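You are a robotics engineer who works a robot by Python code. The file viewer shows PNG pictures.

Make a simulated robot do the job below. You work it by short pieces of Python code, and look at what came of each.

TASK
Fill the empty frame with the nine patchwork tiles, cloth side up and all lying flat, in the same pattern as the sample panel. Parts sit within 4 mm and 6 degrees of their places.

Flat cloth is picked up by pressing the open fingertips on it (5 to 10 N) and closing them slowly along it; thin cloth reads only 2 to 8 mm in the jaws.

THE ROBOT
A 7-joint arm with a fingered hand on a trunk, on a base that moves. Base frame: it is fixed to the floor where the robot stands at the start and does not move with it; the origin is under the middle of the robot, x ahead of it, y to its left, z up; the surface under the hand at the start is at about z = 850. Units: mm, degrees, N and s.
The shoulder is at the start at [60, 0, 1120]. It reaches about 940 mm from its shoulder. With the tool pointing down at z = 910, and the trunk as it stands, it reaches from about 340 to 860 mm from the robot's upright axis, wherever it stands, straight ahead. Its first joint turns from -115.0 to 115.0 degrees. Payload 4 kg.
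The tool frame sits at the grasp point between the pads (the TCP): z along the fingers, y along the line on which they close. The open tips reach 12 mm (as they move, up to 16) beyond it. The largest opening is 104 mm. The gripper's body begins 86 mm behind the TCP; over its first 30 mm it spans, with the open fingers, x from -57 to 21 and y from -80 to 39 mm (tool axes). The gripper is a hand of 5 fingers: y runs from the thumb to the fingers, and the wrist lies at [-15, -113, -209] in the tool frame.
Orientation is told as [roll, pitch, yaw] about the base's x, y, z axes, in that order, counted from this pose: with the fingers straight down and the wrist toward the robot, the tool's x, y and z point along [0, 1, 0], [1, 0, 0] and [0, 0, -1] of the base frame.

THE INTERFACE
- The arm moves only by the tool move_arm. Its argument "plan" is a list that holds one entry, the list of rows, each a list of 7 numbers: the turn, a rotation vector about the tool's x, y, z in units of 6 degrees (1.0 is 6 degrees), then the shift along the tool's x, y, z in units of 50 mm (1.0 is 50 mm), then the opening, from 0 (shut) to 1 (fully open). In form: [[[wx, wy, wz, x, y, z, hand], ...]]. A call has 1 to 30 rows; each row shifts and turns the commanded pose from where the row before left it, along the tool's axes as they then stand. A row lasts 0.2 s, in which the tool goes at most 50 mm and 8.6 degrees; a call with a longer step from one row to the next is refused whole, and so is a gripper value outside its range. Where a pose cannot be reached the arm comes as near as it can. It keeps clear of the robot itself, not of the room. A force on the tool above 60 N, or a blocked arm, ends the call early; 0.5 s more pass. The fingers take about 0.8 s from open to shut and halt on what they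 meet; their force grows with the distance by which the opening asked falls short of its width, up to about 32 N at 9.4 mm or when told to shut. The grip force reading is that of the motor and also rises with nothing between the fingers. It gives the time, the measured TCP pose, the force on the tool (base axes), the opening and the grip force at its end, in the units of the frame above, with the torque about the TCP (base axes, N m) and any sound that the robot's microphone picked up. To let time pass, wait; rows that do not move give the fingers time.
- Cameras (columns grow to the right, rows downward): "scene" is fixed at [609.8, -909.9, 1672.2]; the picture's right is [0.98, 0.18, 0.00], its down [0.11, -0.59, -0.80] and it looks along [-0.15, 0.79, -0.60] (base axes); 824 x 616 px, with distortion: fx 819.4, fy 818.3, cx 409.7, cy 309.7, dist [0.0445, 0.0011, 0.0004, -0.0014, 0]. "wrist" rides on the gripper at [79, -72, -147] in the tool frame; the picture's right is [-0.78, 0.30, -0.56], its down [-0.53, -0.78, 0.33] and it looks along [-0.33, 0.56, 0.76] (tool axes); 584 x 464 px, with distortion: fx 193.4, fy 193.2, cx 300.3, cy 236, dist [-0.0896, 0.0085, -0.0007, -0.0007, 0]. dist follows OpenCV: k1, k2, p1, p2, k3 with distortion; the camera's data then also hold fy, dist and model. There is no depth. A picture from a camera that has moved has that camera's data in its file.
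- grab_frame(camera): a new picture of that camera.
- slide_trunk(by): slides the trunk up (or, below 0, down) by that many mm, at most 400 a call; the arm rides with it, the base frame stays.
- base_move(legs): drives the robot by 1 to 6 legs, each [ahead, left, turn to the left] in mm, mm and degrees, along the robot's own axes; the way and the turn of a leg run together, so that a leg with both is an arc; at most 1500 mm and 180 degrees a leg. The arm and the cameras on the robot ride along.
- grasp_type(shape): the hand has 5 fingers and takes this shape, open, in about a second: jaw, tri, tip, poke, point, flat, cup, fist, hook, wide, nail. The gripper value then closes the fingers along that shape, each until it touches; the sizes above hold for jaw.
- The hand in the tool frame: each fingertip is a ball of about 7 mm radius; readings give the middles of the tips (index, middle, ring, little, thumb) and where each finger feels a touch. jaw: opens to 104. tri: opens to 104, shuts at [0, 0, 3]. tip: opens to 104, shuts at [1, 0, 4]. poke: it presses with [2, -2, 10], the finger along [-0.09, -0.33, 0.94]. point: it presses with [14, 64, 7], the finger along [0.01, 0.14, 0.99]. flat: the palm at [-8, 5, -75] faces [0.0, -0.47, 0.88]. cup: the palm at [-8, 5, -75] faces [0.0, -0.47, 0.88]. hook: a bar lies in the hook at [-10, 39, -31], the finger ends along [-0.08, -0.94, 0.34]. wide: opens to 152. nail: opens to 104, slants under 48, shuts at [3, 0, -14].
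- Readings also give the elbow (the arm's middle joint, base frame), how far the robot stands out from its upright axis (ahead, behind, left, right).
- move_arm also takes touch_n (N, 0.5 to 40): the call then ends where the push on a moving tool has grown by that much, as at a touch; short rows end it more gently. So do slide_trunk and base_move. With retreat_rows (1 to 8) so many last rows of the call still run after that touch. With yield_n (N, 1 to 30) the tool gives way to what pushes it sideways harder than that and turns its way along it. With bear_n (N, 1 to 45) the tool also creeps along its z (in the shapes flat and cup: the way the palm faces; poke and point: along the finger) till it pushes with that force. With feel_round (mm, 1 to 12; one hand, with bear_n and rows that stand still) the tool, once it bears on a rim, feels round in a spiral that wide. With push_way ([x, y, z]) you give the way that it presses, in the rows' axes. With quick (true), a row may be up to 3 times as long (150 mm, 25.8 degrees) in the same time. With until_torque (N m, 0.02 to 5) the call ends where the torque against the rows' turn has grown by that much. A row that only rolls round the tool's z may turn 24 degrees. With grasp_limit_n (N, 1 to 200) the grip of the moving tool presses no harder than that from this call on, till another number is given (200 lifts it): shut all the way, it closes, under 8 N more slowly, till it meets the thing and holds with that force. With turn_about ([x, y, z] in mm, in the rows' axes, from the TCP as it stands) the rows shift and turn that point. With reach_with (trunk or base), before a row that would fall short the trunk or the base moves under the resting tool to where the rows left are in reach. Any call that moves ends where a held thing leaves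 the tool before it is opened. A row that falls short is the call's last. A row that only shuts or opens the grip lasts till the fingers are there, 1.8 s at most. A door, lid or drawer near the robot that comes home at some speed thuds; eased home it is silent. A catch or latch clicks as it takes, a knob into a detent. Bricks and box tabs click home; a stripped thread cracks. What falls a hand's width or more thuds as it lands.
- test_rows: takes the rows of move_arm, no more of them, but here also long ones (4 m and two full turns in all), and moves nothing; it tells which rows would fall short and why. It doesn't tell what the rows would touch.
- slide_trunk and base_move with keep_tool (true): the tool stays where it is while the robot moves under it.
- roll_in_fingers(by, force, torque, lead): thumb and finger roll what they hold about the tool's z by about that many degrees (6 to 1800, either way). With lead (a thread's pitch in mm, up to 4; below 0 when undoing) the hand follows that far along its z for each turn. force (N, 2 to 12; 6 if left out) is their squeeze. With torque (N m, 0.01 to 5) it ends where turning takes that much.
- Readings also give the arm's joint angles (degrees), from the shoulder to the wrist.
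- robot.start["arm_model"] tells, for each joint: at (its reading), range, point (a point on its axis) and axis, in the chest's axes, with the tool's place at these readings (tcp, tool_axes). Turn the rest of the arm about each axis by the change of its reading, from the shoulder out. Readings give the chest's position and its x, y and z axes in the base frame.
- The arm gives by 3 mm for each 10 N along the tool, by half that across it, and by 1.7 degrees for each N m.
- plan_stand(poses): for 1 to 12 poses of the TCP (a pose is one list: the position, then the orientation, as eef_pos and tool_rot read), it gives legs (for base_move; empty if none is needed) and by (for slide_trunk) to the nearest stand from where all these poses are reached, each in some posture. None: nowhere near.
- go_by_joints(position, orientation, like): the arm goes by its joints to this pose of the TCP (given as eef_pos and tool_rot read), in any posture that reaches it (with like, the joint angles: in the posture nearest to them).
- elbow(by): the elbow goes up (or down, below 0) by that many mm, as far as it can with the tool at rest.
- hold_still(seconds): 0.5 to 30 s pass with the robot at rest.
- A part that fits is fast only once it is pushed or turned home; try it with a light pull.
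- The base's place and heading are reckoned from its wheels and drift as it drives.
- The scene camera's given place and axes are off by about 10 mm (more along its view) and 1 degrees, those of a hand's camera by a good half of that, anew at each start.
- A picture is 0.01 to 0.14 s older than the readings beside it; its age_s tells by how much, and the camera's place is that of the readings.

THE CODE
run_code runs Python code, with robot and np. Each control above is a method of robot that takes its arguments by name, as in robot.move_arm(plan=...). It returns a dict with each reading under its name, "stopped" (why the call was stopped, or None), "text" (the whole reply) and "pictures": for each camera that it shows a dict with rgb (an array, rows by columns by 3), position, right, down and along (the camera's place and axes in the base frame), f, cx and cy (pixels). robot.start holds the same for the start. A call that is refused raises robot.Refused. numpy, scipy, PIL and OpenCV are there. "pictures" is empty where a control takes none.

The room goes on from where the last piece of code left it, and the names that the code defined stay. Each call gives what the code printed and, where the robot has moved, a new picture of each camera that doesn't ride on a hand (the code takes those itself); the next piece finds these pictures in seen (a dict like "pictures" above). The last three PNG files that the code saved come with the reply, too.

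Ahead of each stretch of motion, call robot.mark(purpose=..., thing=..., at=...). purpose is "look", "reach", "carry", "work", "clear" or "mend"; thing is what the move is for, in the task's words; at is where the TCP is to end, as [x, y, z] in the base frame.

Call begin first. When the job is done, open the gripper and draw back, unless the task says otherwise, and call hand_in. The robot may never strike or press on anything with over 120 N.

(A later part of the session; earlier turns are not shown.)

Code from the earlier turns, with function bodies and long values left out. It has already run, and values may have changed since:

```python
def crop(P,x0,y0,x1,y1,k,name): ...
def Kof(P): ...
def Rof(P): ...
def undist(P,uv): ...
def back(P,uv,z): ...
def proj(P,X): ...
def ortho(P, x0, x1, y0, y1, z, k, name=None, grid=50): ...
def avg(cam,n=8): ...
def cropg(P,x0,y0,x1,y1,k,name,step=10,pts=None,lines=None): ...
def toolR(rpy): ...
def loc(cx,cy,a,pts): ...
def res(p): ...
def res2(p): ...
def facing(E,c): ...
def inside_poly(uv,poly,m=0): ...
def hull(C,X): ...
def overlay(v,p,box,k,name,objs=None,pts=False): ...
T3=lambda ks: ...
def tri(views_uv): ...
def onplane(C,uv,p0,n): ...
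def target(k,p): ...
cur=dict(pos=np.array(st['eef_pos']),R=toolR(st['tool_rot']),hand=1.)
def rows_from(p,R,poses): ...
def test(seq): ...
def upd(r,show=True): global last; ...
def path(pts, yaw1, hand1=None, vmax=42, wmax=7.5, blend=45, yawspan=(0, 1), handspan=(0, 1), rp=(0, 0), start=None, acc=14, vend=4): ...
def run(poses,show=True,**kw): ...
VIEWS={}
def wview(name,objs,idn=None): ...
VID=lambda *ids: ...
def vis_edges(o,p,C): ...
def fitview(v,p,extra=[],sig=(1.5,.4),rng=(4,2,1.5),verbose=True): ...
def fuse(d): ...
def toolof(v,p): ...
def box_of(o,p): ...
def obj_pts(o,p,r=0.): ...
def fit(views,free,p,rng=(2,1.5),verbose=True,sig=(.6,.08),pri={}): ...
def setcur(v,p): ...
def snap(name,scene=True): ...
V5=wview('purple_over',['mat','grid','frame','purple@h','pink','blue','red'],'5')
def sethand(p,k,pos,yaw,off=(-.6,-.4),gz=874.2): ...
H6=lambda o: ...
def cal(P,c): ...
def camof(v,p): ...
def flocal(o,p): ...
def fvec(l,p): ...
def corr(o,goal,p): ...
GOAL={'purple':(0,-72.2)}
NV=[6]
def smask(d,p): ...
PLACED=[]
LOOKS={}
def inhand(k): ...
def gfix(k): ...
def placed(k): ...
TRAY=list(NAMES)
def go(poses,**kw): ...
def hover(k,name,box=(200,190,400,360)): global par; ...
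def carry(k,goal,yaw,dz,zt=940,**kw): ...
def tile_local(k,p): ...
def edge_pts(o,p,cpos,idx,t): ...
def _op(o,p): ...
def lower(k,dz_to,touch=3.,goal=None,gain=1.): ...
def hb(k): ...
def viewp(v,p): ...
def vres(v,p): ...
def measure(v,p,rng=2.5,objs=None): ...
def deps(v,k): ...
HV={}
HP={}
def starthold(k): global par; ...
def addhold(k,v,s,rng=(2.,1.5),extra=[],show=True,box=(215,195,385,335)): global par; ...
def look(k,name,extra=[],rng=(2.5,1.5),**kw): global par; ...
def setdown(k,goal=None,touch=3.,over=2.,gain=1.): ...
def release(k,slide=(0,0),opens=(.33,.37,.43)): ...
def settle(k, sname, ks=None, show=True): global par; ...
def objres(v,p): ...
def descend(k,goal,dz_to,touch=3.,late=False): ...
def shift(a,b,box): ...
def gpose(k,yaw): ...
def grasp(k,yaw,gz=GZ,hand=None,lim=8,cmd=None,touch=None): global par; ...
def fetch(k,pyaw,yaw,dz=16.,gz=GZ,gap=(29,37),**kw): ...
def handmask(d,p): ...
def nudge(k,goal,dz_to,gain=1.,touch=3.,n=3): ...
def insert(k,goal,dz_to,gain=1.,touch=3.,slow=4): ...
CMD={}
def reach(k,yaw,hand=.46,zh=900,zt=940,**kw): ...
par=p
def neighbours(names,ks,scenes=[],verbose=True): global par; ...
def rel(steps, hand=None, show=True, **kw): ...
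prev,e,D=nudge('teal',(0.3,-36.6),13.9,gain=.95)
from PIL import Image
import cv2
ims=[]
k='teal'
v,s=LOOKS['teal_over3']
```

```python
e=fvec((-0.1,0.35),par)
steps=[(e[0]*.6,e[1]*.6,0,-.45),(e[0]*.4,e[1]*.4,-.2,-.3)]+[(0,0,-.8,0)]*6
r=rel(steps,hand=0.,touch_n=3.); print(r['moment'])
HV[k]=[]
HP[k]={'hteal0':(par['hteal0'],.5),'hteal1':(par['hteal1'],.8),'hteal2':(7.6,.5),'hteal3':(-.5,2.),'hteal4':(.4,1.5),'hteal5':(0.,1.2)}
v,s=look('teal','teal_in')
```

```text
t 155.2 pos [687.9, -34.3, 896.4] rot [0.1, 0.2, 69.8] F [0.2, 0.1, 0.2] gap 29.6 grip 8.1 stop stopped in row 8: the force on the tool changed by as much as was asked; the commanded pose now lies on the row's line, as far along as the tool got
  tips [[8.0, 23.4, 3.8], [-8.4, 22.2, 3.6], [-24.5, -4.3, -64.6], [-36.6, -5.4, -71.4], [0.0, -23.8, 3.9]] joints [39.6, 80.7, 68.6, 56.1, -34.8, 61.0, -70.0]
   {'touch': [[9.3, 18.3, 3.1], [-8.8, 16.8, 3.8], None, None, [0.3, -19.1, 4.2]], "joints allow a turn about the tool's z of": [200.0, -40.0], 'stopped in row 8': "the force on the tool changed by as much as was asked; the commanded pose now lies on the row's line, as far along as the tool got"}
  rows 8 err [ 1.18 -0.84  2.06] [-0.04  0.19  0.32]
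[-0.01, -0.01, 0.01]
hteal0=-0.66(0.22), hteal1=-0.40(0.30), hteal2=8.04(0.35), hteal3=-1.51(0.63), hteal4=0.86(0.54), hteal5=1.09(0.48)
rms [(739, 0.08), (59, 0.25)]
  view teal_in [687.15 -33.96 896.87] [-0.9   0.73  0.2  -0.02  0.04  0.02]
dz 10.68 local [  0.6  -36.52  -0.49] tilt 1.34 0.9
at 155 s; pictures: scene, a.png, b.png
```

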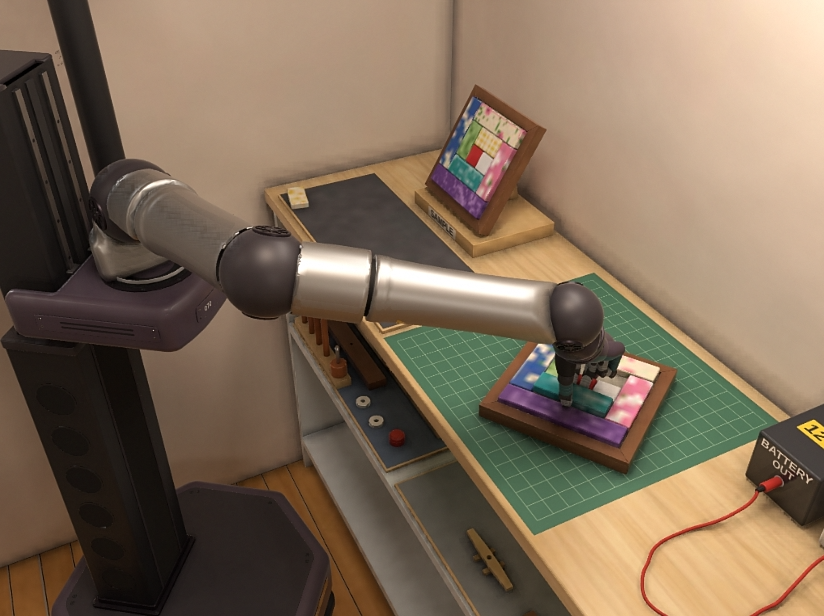

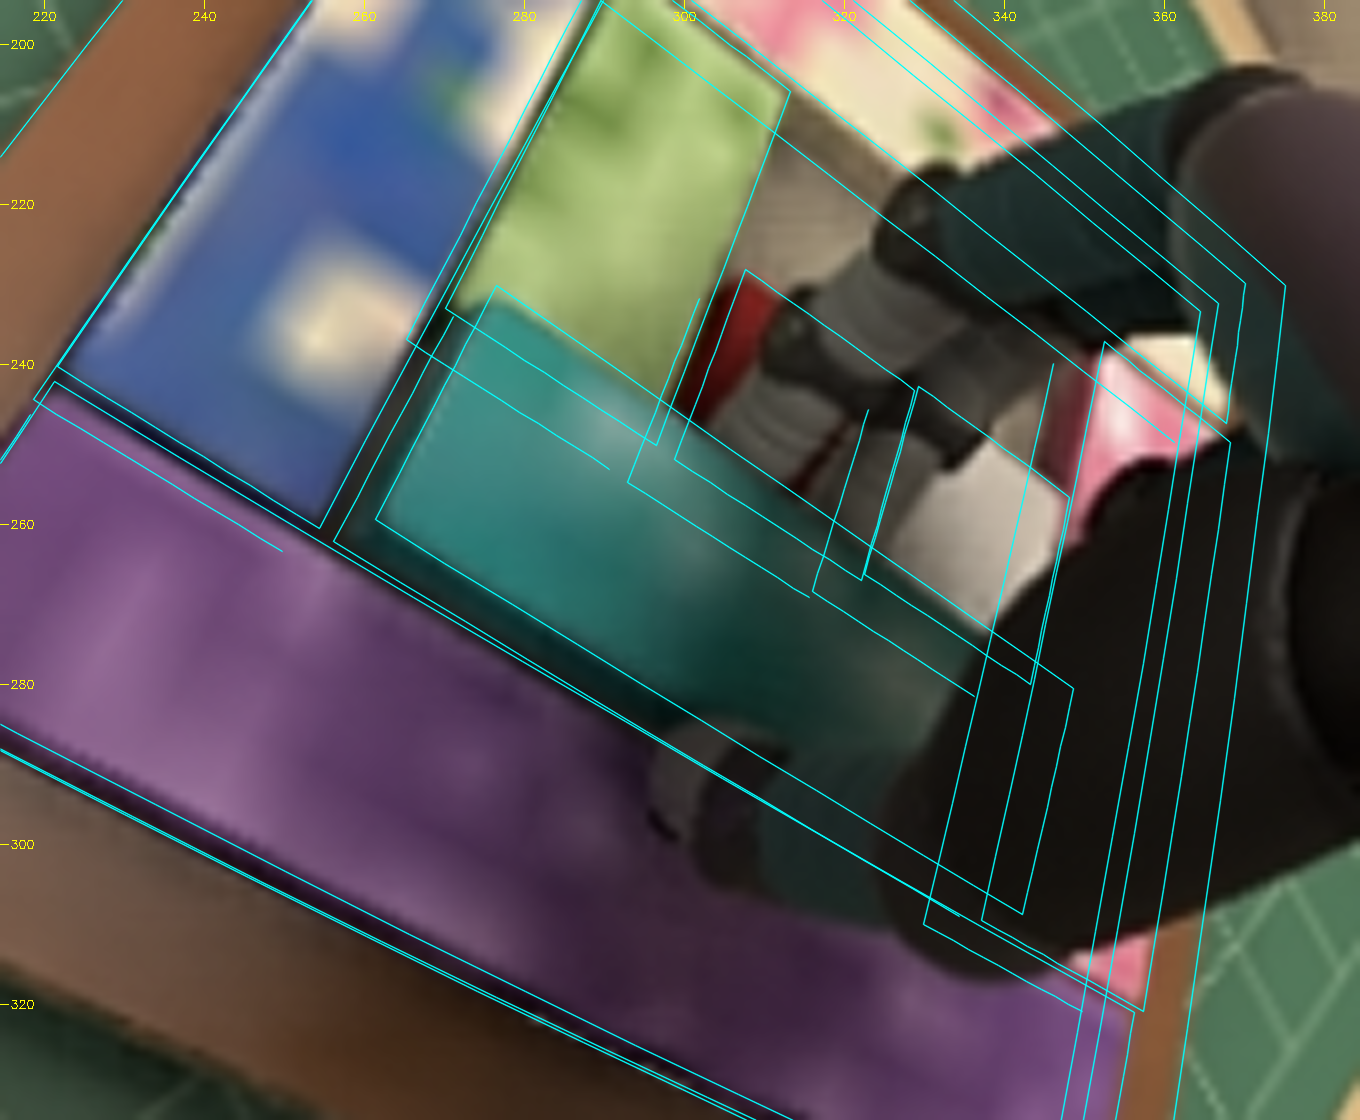

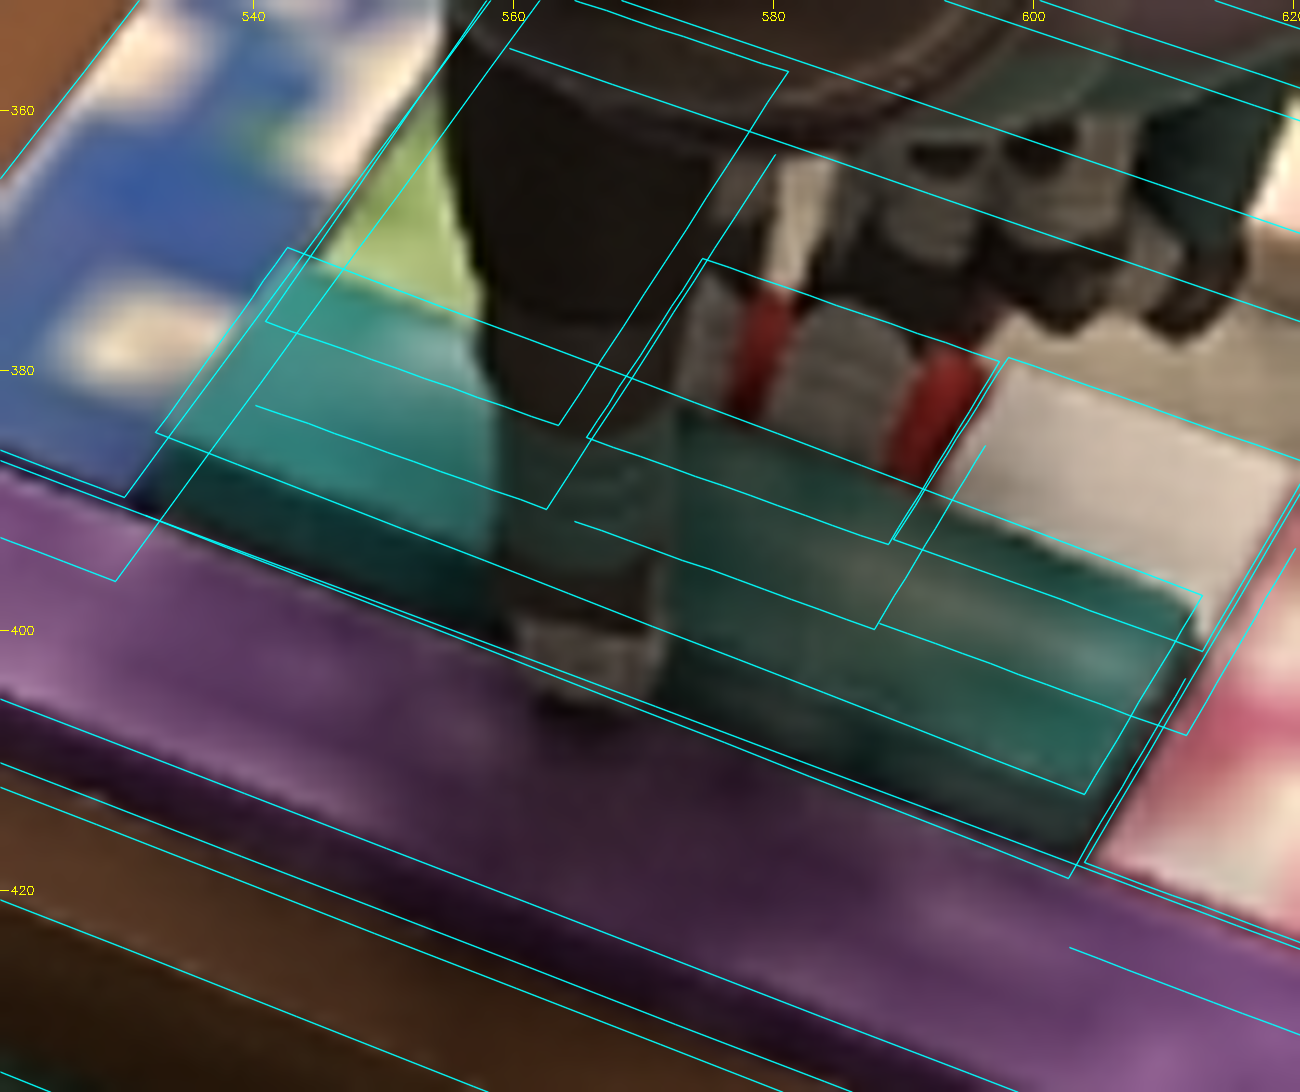

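```python
def release2(k,down=.5,opens=(.32,.36,.42)):
    robot.mark(purpose='clear',thing=k+' patchwork tile',at=[float(cur['pos'][0]),float(cur['pos'][1]),935.])
    steps=[(0,0,-down,0,0.),(0,0,0,0,opens[0]),(0,0,0,0,opens[1]),(0,0,1.2,0,opens[2])]
    r=rel(steps); d=snap(k+'_rel'); d['elbow']=np.array(last['elbow']); placed(k)
    o=k+'@f'; NV[0]+=1
    v=wview(k+'_rel',['mat','grid','frame',o],str(NV[0])); v['skip']=list(V5['skip']); v['occ']=[q+'@f' for q in PLACED if q!=k]
    LOOKS[k+'_rel']=(v,None); return v,r
v,r=release2('teal')
print(r['text'][-400:])
P=v['P']; im=P['rgb'][180:340,205:395]
Image.fromarray(cv2.resize(np.asarray(im).astype(np.uint8),None,fx=7,fy=7,interpolation=cv2.INTER_CUBIC)).save('a.png')
cropg(avg('scene'),485,320,675,465,7,'b.png')
```

```text
t 156.7 pos [687.8, -34.0, 896.4] rot [0.1, 0.1, 69.7] F [-0.2, 0.2, 1.1] gap 44.7 grip 0.1 stop None
  tips [[9.5, 27.8, 3.9], [-9.1, 30.1, 3.5], [-25.0, -6.4, -57.0], [-37.0, -7.4, -64.8], [0.2, -31.1, 3.3]] joints [39.6, 80.7, 68.6, 56.2, -34.8, 60.9, -69.9]
   {"joints allow a turn about the tool's z of": [200.0, -40.0]}
  rows 4 err [ 0.65 -0.04 -1.17] [ 0.08  0.05 -0.08]
 -31.1, 3.3]]
joint angles: [39.6, 80.7, 68.6, 56.2, -34.8, 60.9, -69.9]
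elbow: [326.9, -221.4, 1179.4]
joints allow a turn about the tool's z of: [200.0, -40.0]
trunk travel left (down, up): [-704.0, 286.0]
robot x, y, heading: [-1.4, 1.2, -0.1]
stands out: [754.0, 276.0, 276.0, 299.0]
chest position: [2.3, 0.2, 1124.3]
chest axes: [[1.0, 0.0, -0.0021], [0.0, 1.0, 0.0002], [0.0021, -0.0002, 1.0]]
at 157 s; pictures: scene, a.png, b.png
```

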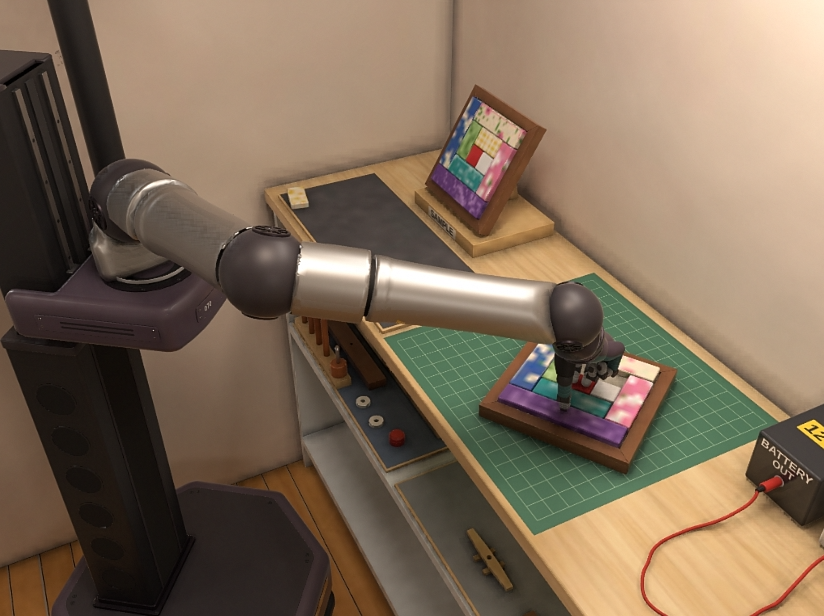

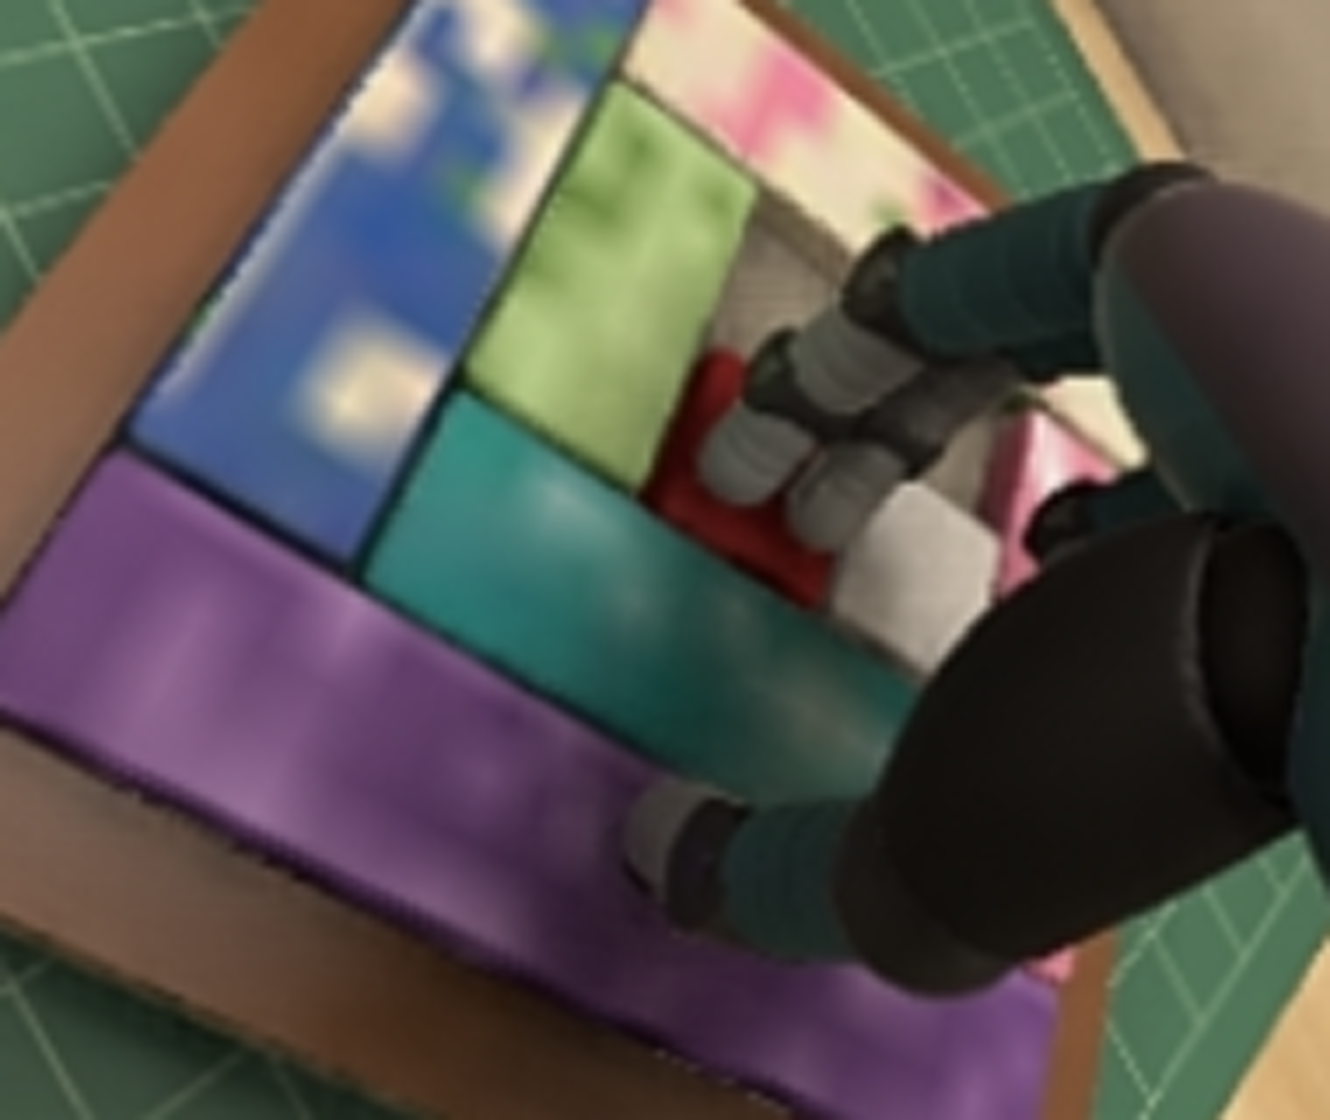

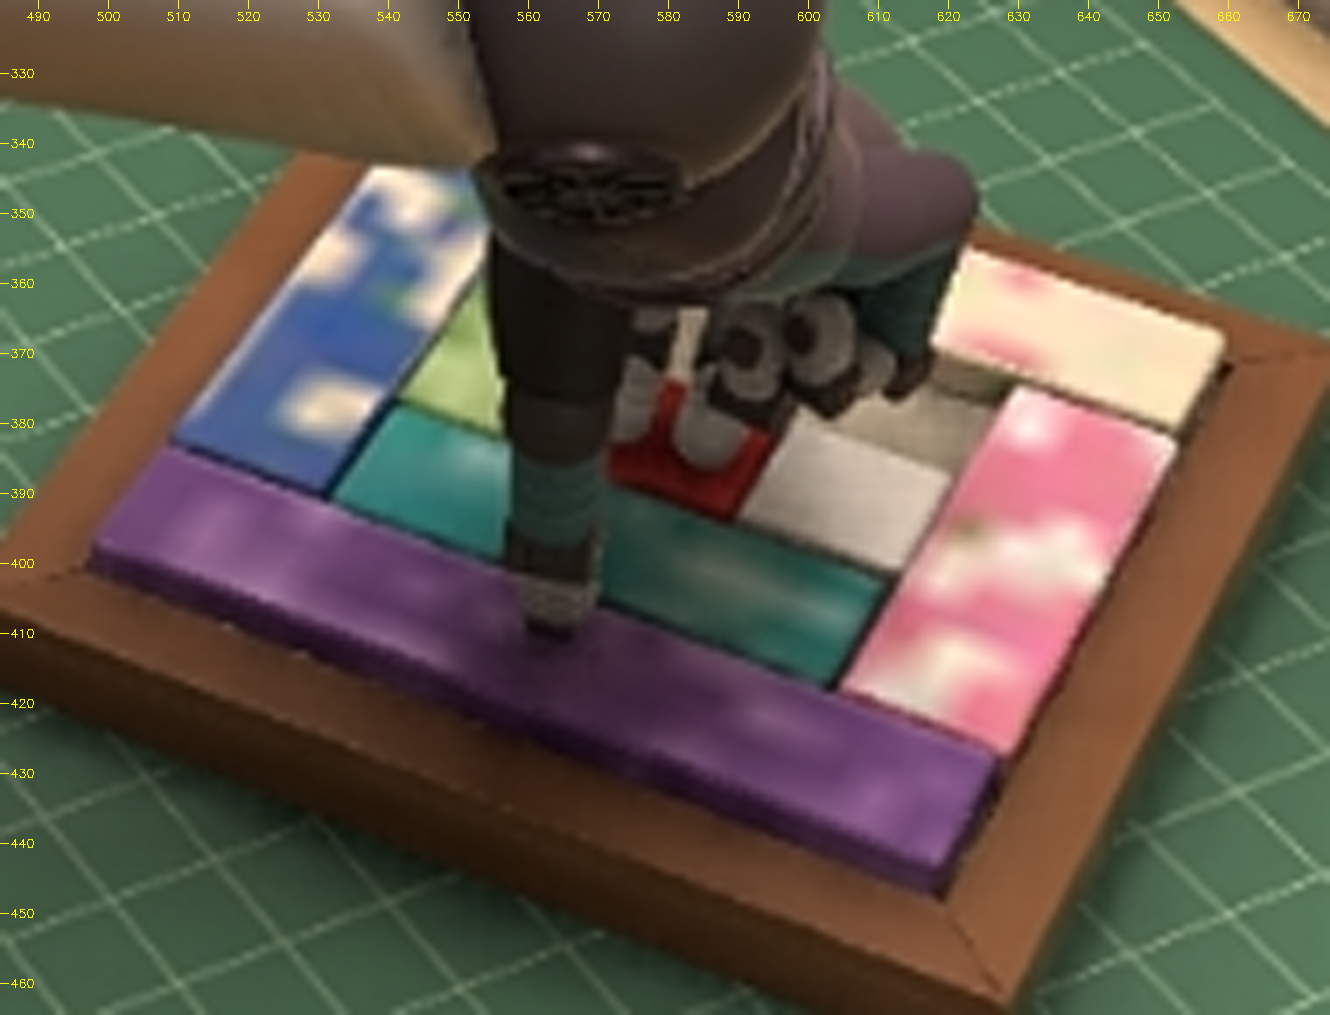

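```python
print(par['yellow_a'], TRAY, cur['pos'], cur['rpy'])
r=reach('yellow',par['yellow_a']-90)
v=hover('yellow','yellow_hover')
print(par['yellow_x'],par['yellow_y'],par['yellow_a'],CMD['yellow'])
cropg(avg('scene'),485,320,675,465,7,'b.png')
```

```text
114.3428279088777 ['yellow'] [687.92 -34.45 896.65] [-0.    0.06 69.7 ]
t 163.9 pos [125.0, 500.9, 900.3] rot [-0.3, 0.0, 24.3] F [-0.1, 0.1, -0.9] gap 46.6 grip 0.1 stop None
  tips [[9.6, 30.1, 3.2], [-9.1, 30.1, 3.5], [-24.9, -6.9, -56.6], [-35.7, -8.4, -62.0], [0.2, -31.1, 3.3]] joints [-79.3, 42.5, 19.3, 102.1, 107.0, -49.7, -55.3]
   {"joints allow a turn about the tool's z of": [280.0, -260.0]}
  rows 24 err [-0.48  2.03  0.3 ] [-0.27 -0.12 -0.04]
  elbow [101.1, 232.9, 1379.4]

rms [(83, 0.09)]
  view yellow_hover [126.13 500.3  899.97] [ 0.59 -0.97 -0.37  0.    0.03  0.09]
[-0.21 -0.15 24.33]
125.36039826628908 498.1631791351399 114.3428279088777 [np.float64(125.47751913032035), np.float64(498.87471458977905), 900]
at 164 s; pictures: scene, a.png, b.png
```

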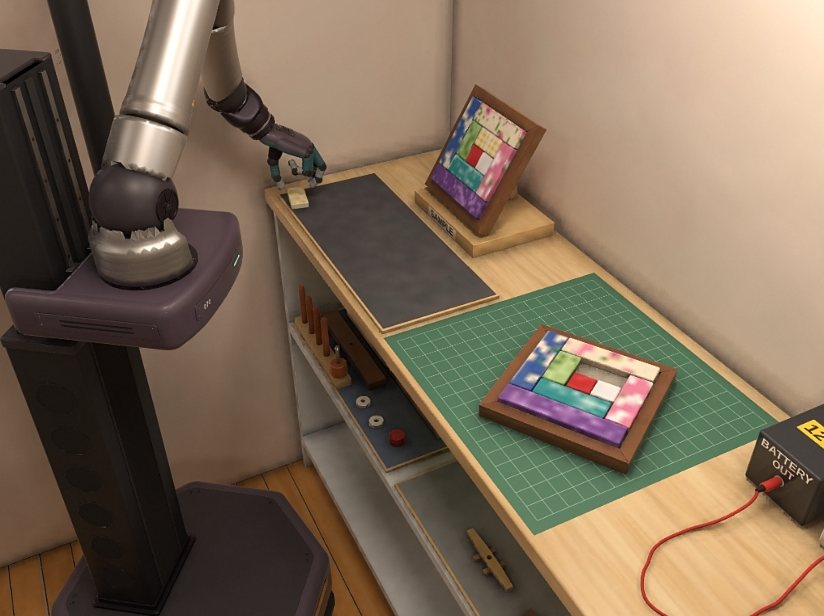

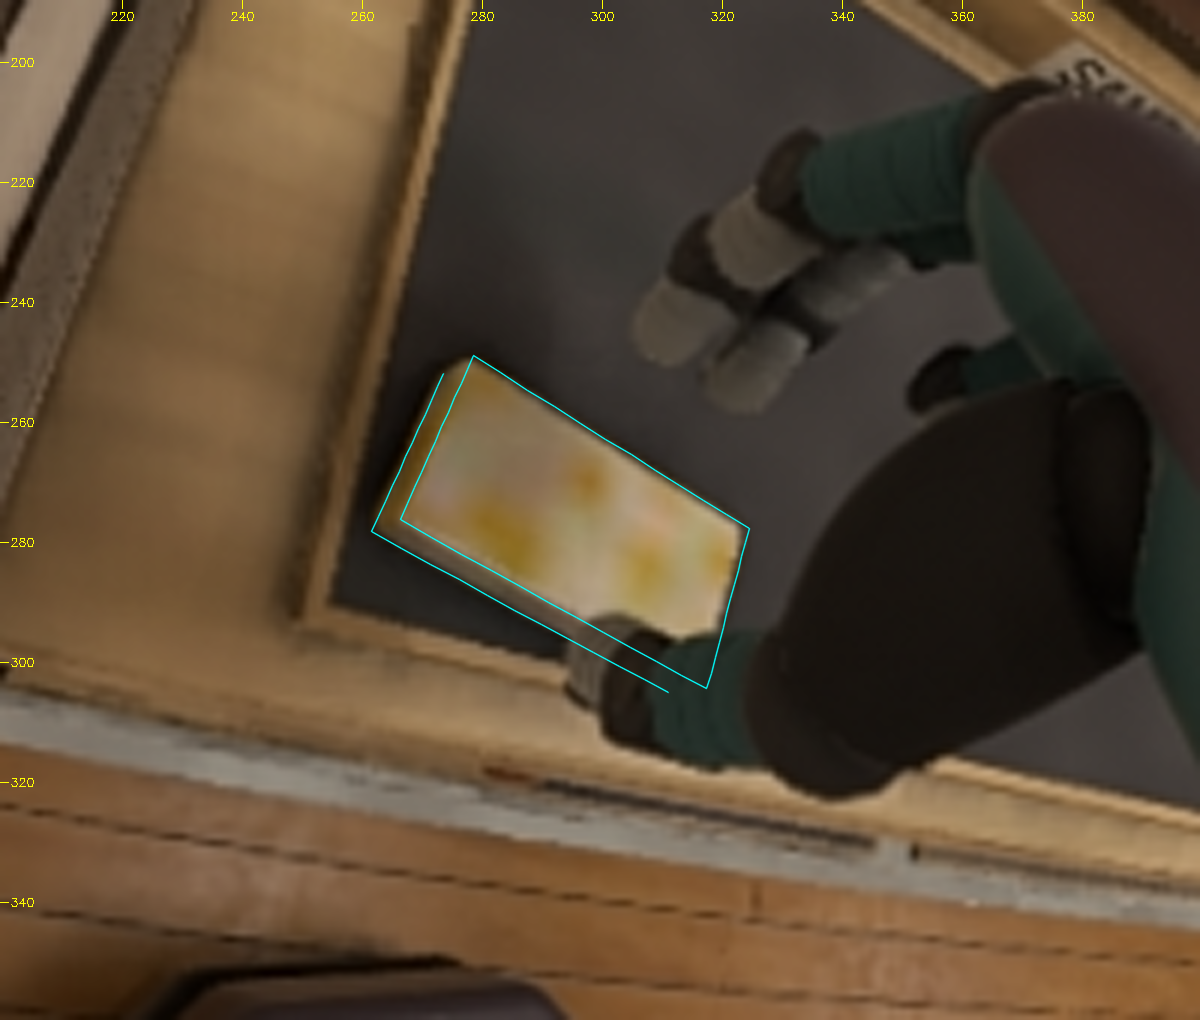

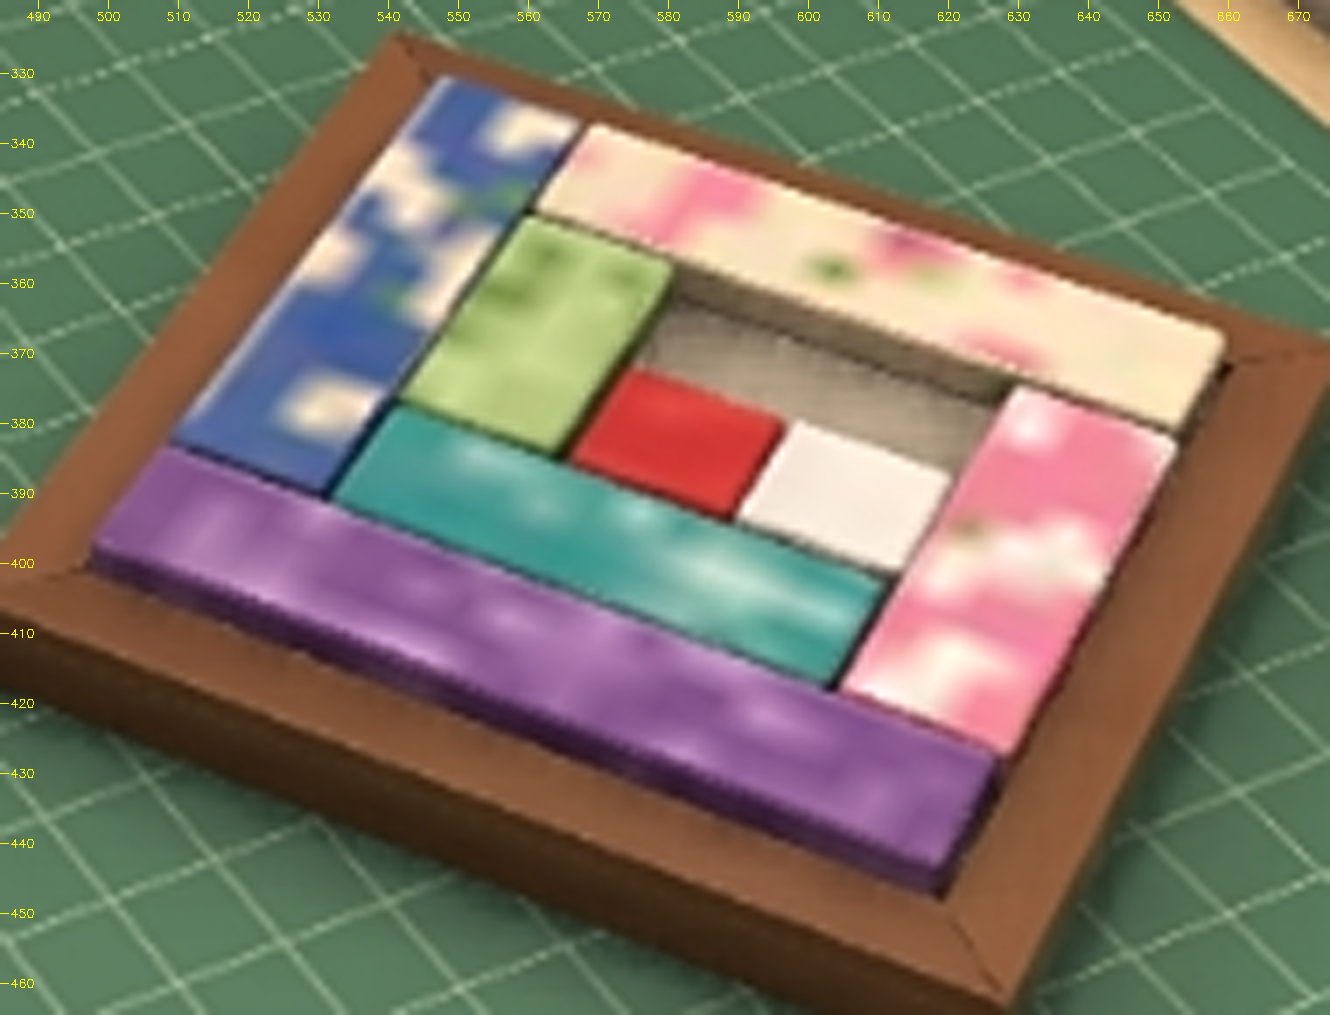

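```python
print([k for k in par if not any(k.startswith(t) for t in ['h','v','purple','blue','pink','white','red','green','cream','teal'])][:120])
P=v['P']; im=P['rgb'][240:340,235:385]
cropg(P,235,240,385,340,9,'a.png')
cropg(avg('scene'),255,160,335,230,14,'b.png')
```

```text
['s0', 'w0', 's1', 'w1', 's2', 'w2', 's3', 'w3', 's4', 'w4', 's5', 'w5', 's6', 'w6', 'z', 'mx', 'my', 'ma', 'mw', 'mh', 'gx', 'gy', 'fx', 'fy', 'fa', 'fo', 'fi', 'ft', 'fd', 'u', 'gap', 'th', 'zt', 'yellow_x', 'yellow_y', 'yellow_a', 'rr', 's7', 's8', 's9', 's10', 'w7', 'w8', 'w9', 'w10', 'fr', 'fc', 'cs', 'fdv']
at 164 s; pictures: a.png, b.png
```

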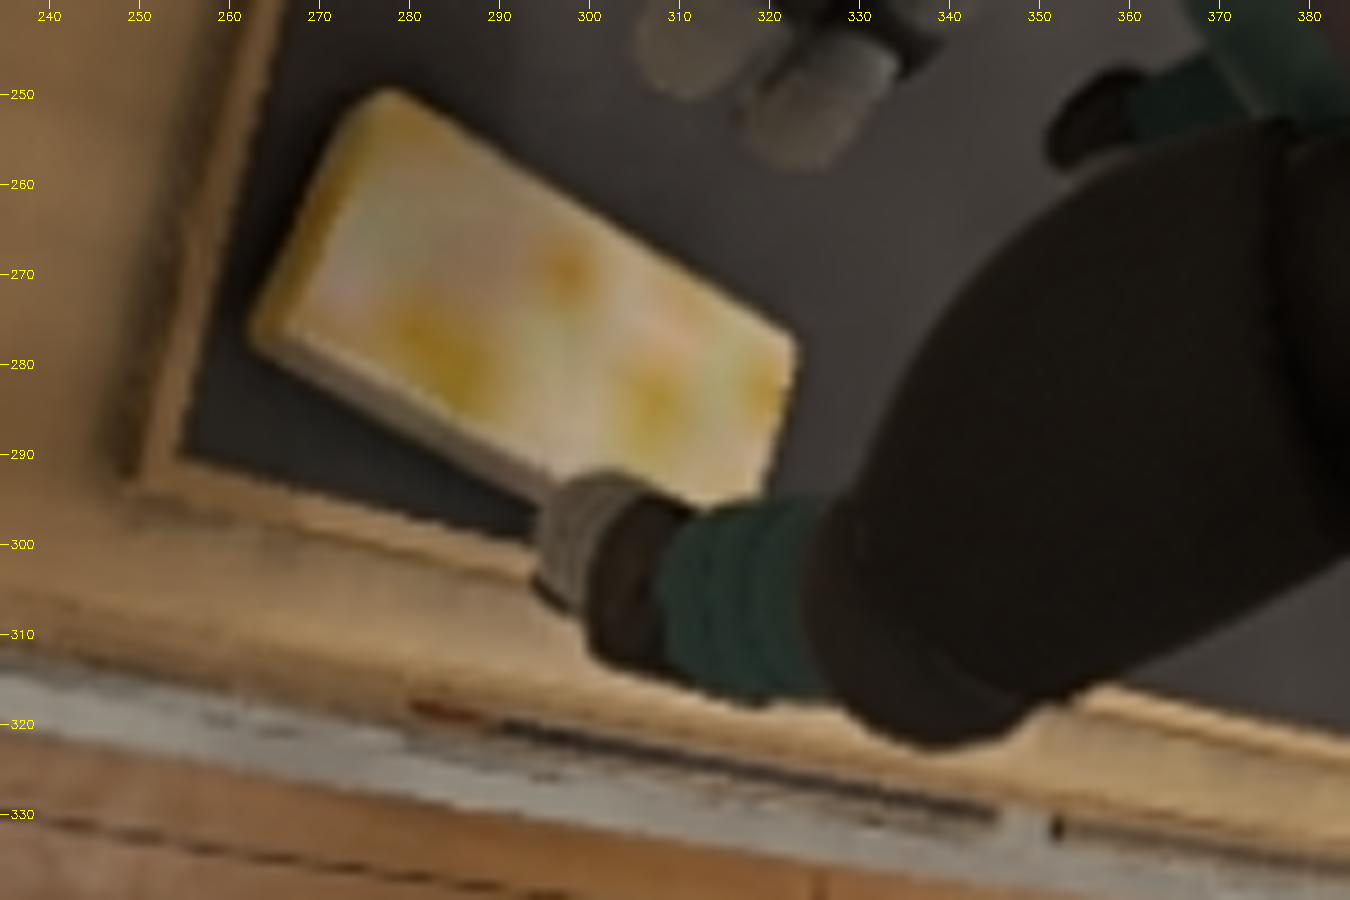

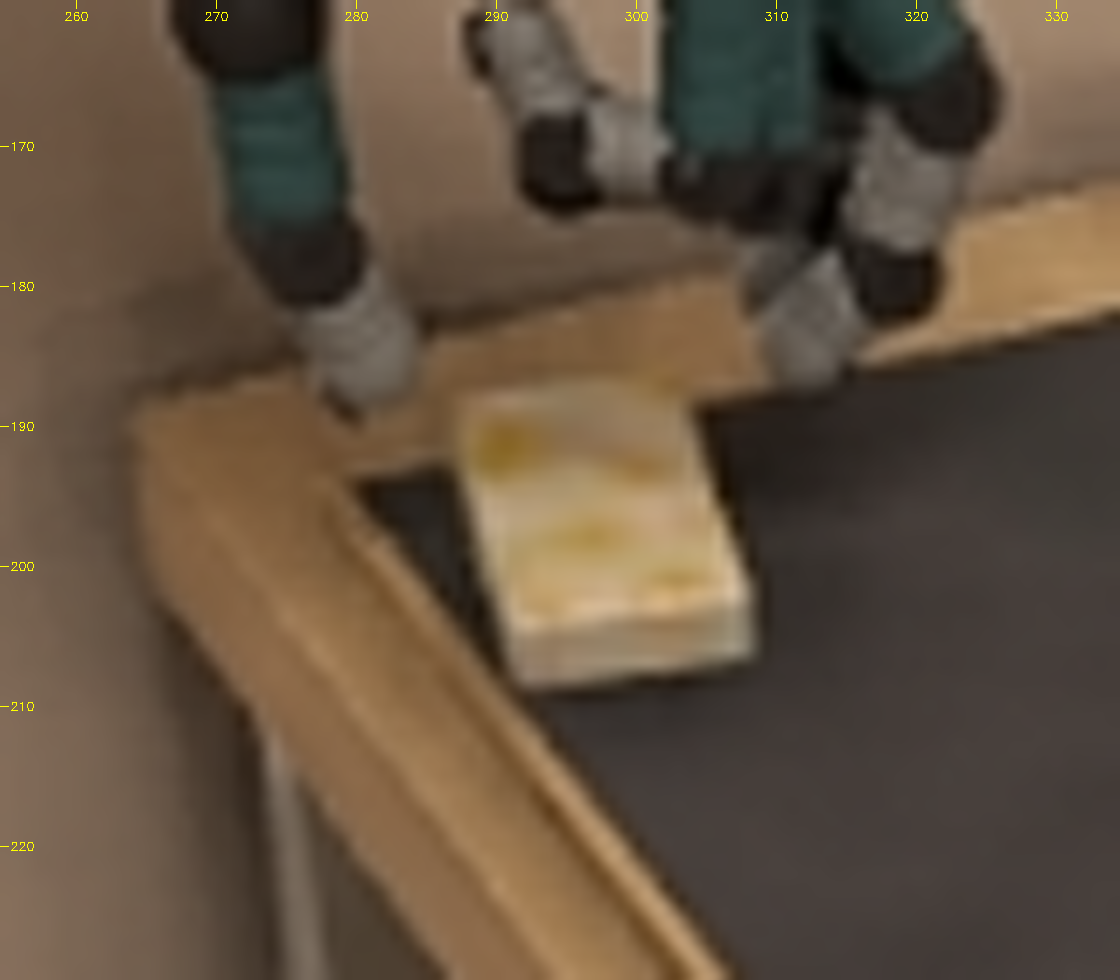

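```python
print([n for n in LOOKS]); print([n for n in VIEWS][-12:])
for q in PLACED: print(q,flocal(q+'@f',par))
```

```text
['purple_over3', 'purple_down', 'purple_down2', 'purple_rel', 'blue_hover', 'blue_grip', 'blue_over', 'blue_over2', 'blue_down', 'blue_rel', 'pink_hover', 'pink_grip', 'pink_over', 'pink_over2', 'pink_down', 'pink_rel', 'white_hover', 'white_grip', 'white_over', 'white_low', 'white_down', 'white_rel', 'red_hover', 'red_grip', 'red_over', 'red_low', 'red_down', 'red_rel', 'green_hover', 'green_grip', 'green_over', 'green_over2', 'green_low', 'green_down', 'green_rel', 'cream_hover', 'cream_grip', 'cream_over', 'cream_over2', 'cream_down', 'cream_down2', 'cream_down3', 'cream_rel', 'teal_hover', 'teal_grip', 'teal_over', 'teal_over2', 'teal_over3', 'teal_in', 'teal_rel', 'yellow_hover']
['cream_down', 'cream_down2', 'cream_down3', 'cream_rel', 'teal_hover', 'teal_grip', 'teal_over', 'teal_over2', 'teal_over3', 'teal_in', 'teal_rel', 'yellow_hover']
purple [ -0.92 -72.7   -0.17]
blue [-72.45  18.    -0.66]
pink [72.83 -1.08 -0.06]
white [37.17  0.81 -0.07]
red [ 1.71 -0.53  0.47]
green [-37.06  17.31   0.61]
cream [17.33 73.03  0.09]
teal [  0.6  -36.52  -0.49]
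at 164 s; pictures: none, as the robot has not moved
```

```python
VIEWS['yellow_hover'].setdefault('elbow',np.array(last['elbow']))
neighbours(['teal_rel'],['teal','red','white','green','cream','pink'],['yellow_hover'])
d=VIEWS['yellow_hover']; s=dict(cam='scene',P=d['s'],objs=[q+'@f' for q in PLACED],occ=['frame'],mask=smask(d,par))
overlay(s,par,(545,335,655,425),12,'b.png',objs=[q+'@f' for q in PLACED])
```

```text
teal@f_x=686.76(0.30), teal@f_y=-34.75(0.19), teal@f_a=-20.78(0.38), red@f_x=701.18(0.32), red@f_y=-1.10(0.32), red@f_a=-21.10(1.46), white@f_x=735.35(0.31), white@f_y=-12.36(0.30), white@f_a=-20.60(1.46), green@f_x=672.09(0.20), green@f_y=30.20(0.36), green@f_a=69.64(0.43), cream@f_x=742.24(0.34), cream@f_y=62.04(0.19), cream@f_a=-20.88(0.22), pink@f_x=767.97(0.23), pink@f_y=-26.52(0.38), pink@f_a=-110.84(0.33)
rms [(786, 0.09), (237, 0.18)]
  view teal_rel [687.01 -33.85 896.88] [-0.91  0.61  0.23 -0.03  0.04  0.04]
purple [ -0.92 -72.7   -0.17]
blue [-72.45  18.    -0.66]
pink [72.85 -0.44 -0.03]
white [37.33  1.21  0.22]
red [ 1.39 -0.41 -0.28]
green [-36.92  18.51   0.46]
cream [17.34 73.2  -0.07]
teal [ -0.13 -36.98   0.04]
at 164 s; pictures: b.png
```

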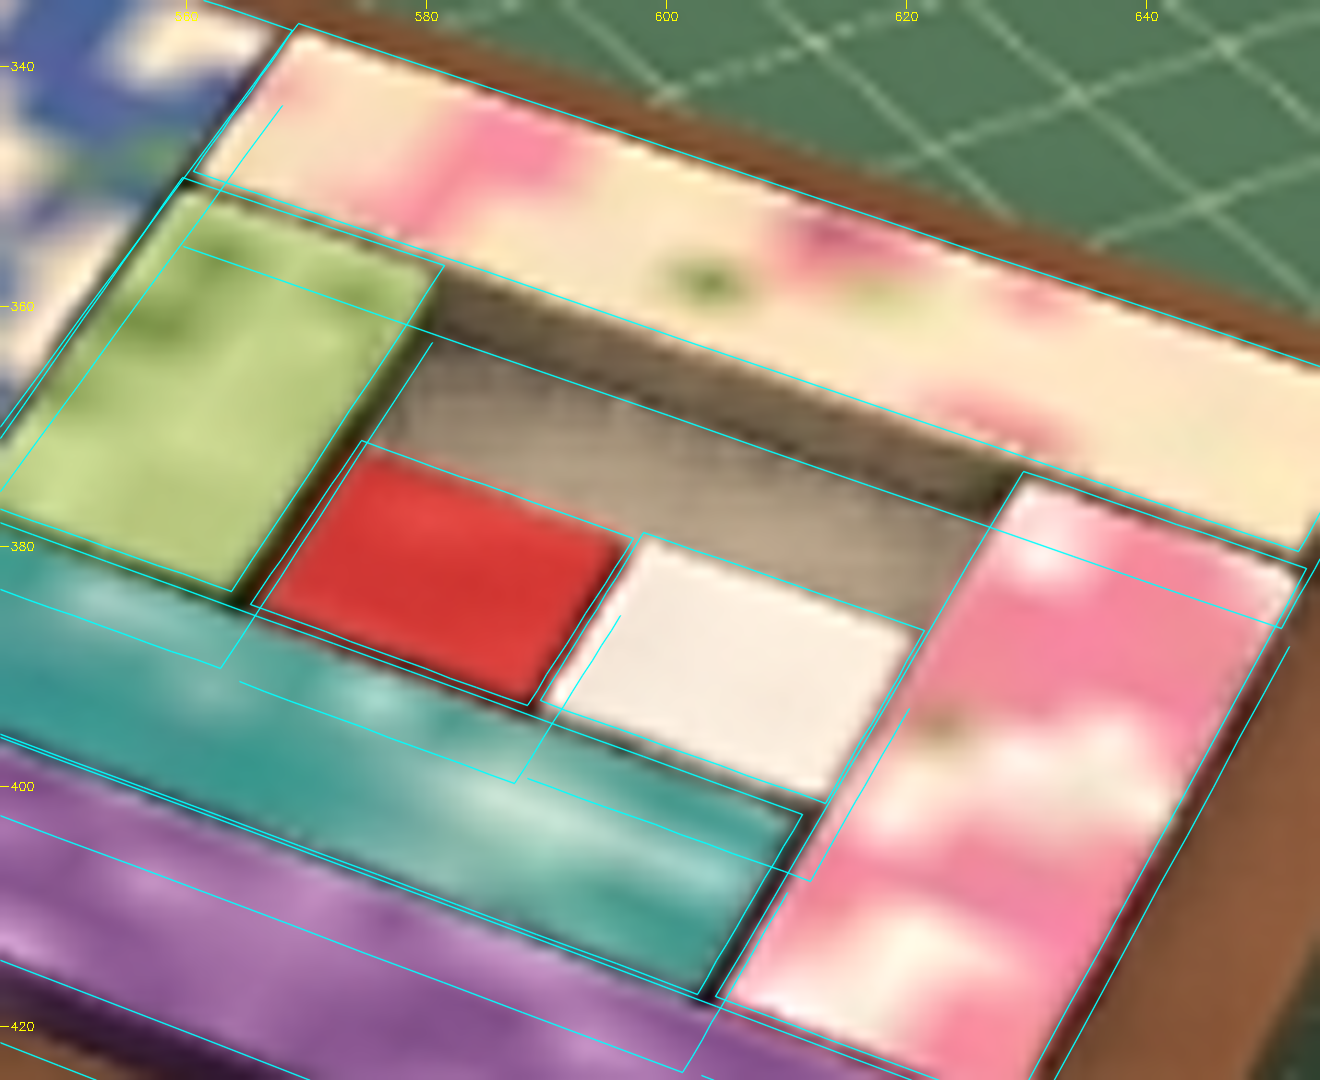

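```python
GOAL['yellow']=(17.9,37.05)
r=fetch('yellow',par['yellow_a']-90,par['fa']+90,dz=16.5,gz=874.6,cmd=CMD['yellow'])
if r is not None: v,s=look('yellow','yellow_over')
```

```text
t 166.5 pos [127.3, 500.3, 872.5] rot [-0.3, 0.0, 24.3] F [0.4, -0.6, -1.2] gap 30.2 grip 7.8 stop None
  tips [[7.8, 22.6, 3.8], [-9.1, 21.7, 4.1], [-24.9, -6.9, -59.0], [-36.4, -7.6, -65.0], [0.6, -23.7, 3.1]] joints [-80.1, 45.9, 18.1, 101.9, 103.8, -48.3, -51.5]
   {'mean force': [0.06, -0.01, 0.05], 'touch': [[8.5, 16.7, 3.1], [-9.1, 17.0, 3.3], None, None, [-0.1, -18.4, 2.7]], "joints allow a turn about the tool's z of": [280.0, -260.0]}
  rows 7 err [ 1.82  1.43 -2.1 ] [-0.27 -0.12 -0.04]

rms [(36, 0.07)]
  view yellow_grip [126.82 499.93 873.14] [-0.06 -0.03 -0.13 -0.    0.02 -0.  ]
in hand from tray [-0.97 -2.07  6.71] [0.11 0.28 0.01]
t 172.0 pos [729.6, 28.2, 895.9] rot [0.5, -0.2, 68.6] F [1.1, 0.9, 3.9] gap 29.8 grip 7.9 stop None
  tips [[9.0, 20.4, 4.1], [-9.1, 21.7, 4.1], [-25.3, -3.8, -66.1], [-36.9, -5.1, -71.2], [0.6, -23.7, 3.1]] joints [19.1, 72.1, 31.4, 45.0, 7.9, 58.6, -82.8]
   {'touch': [[8.5, 16.9, 4.7], [-9.5, 17.3, 3.5], None, None, [-0.2, -18.3, 3.2]], "joints allow a turn about the tool's z of": [170.0, -20.0]}
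  rows 25 err [ 0.3  -0.94 -5.76] [ 0.37  0.39 -0.59]
  elbow [374.3, -107.5, 1227.9]
hyellow0=-0.08(0.18), hyellow1=-1.18(0.20), hyellow2=7.50(0.28), hyellow3=-0.08(0.63), hyellow4=-0.02(0.34), hyellow5=-0.32(0.32), hyellow6=0.03(0.24)
rms [(48, 0.35), (722, 0.18), (25, 0.29)]
  view yellow_over [728.55  27.37 897.06] [-1.02 -0.37  0.96 -0.08  0.14  0.12]
dz 11.4 local [16.87 34.76 -0.06] tilt 0.16 0.47
at 172 s; pictures: scene, a.png, b.png
```

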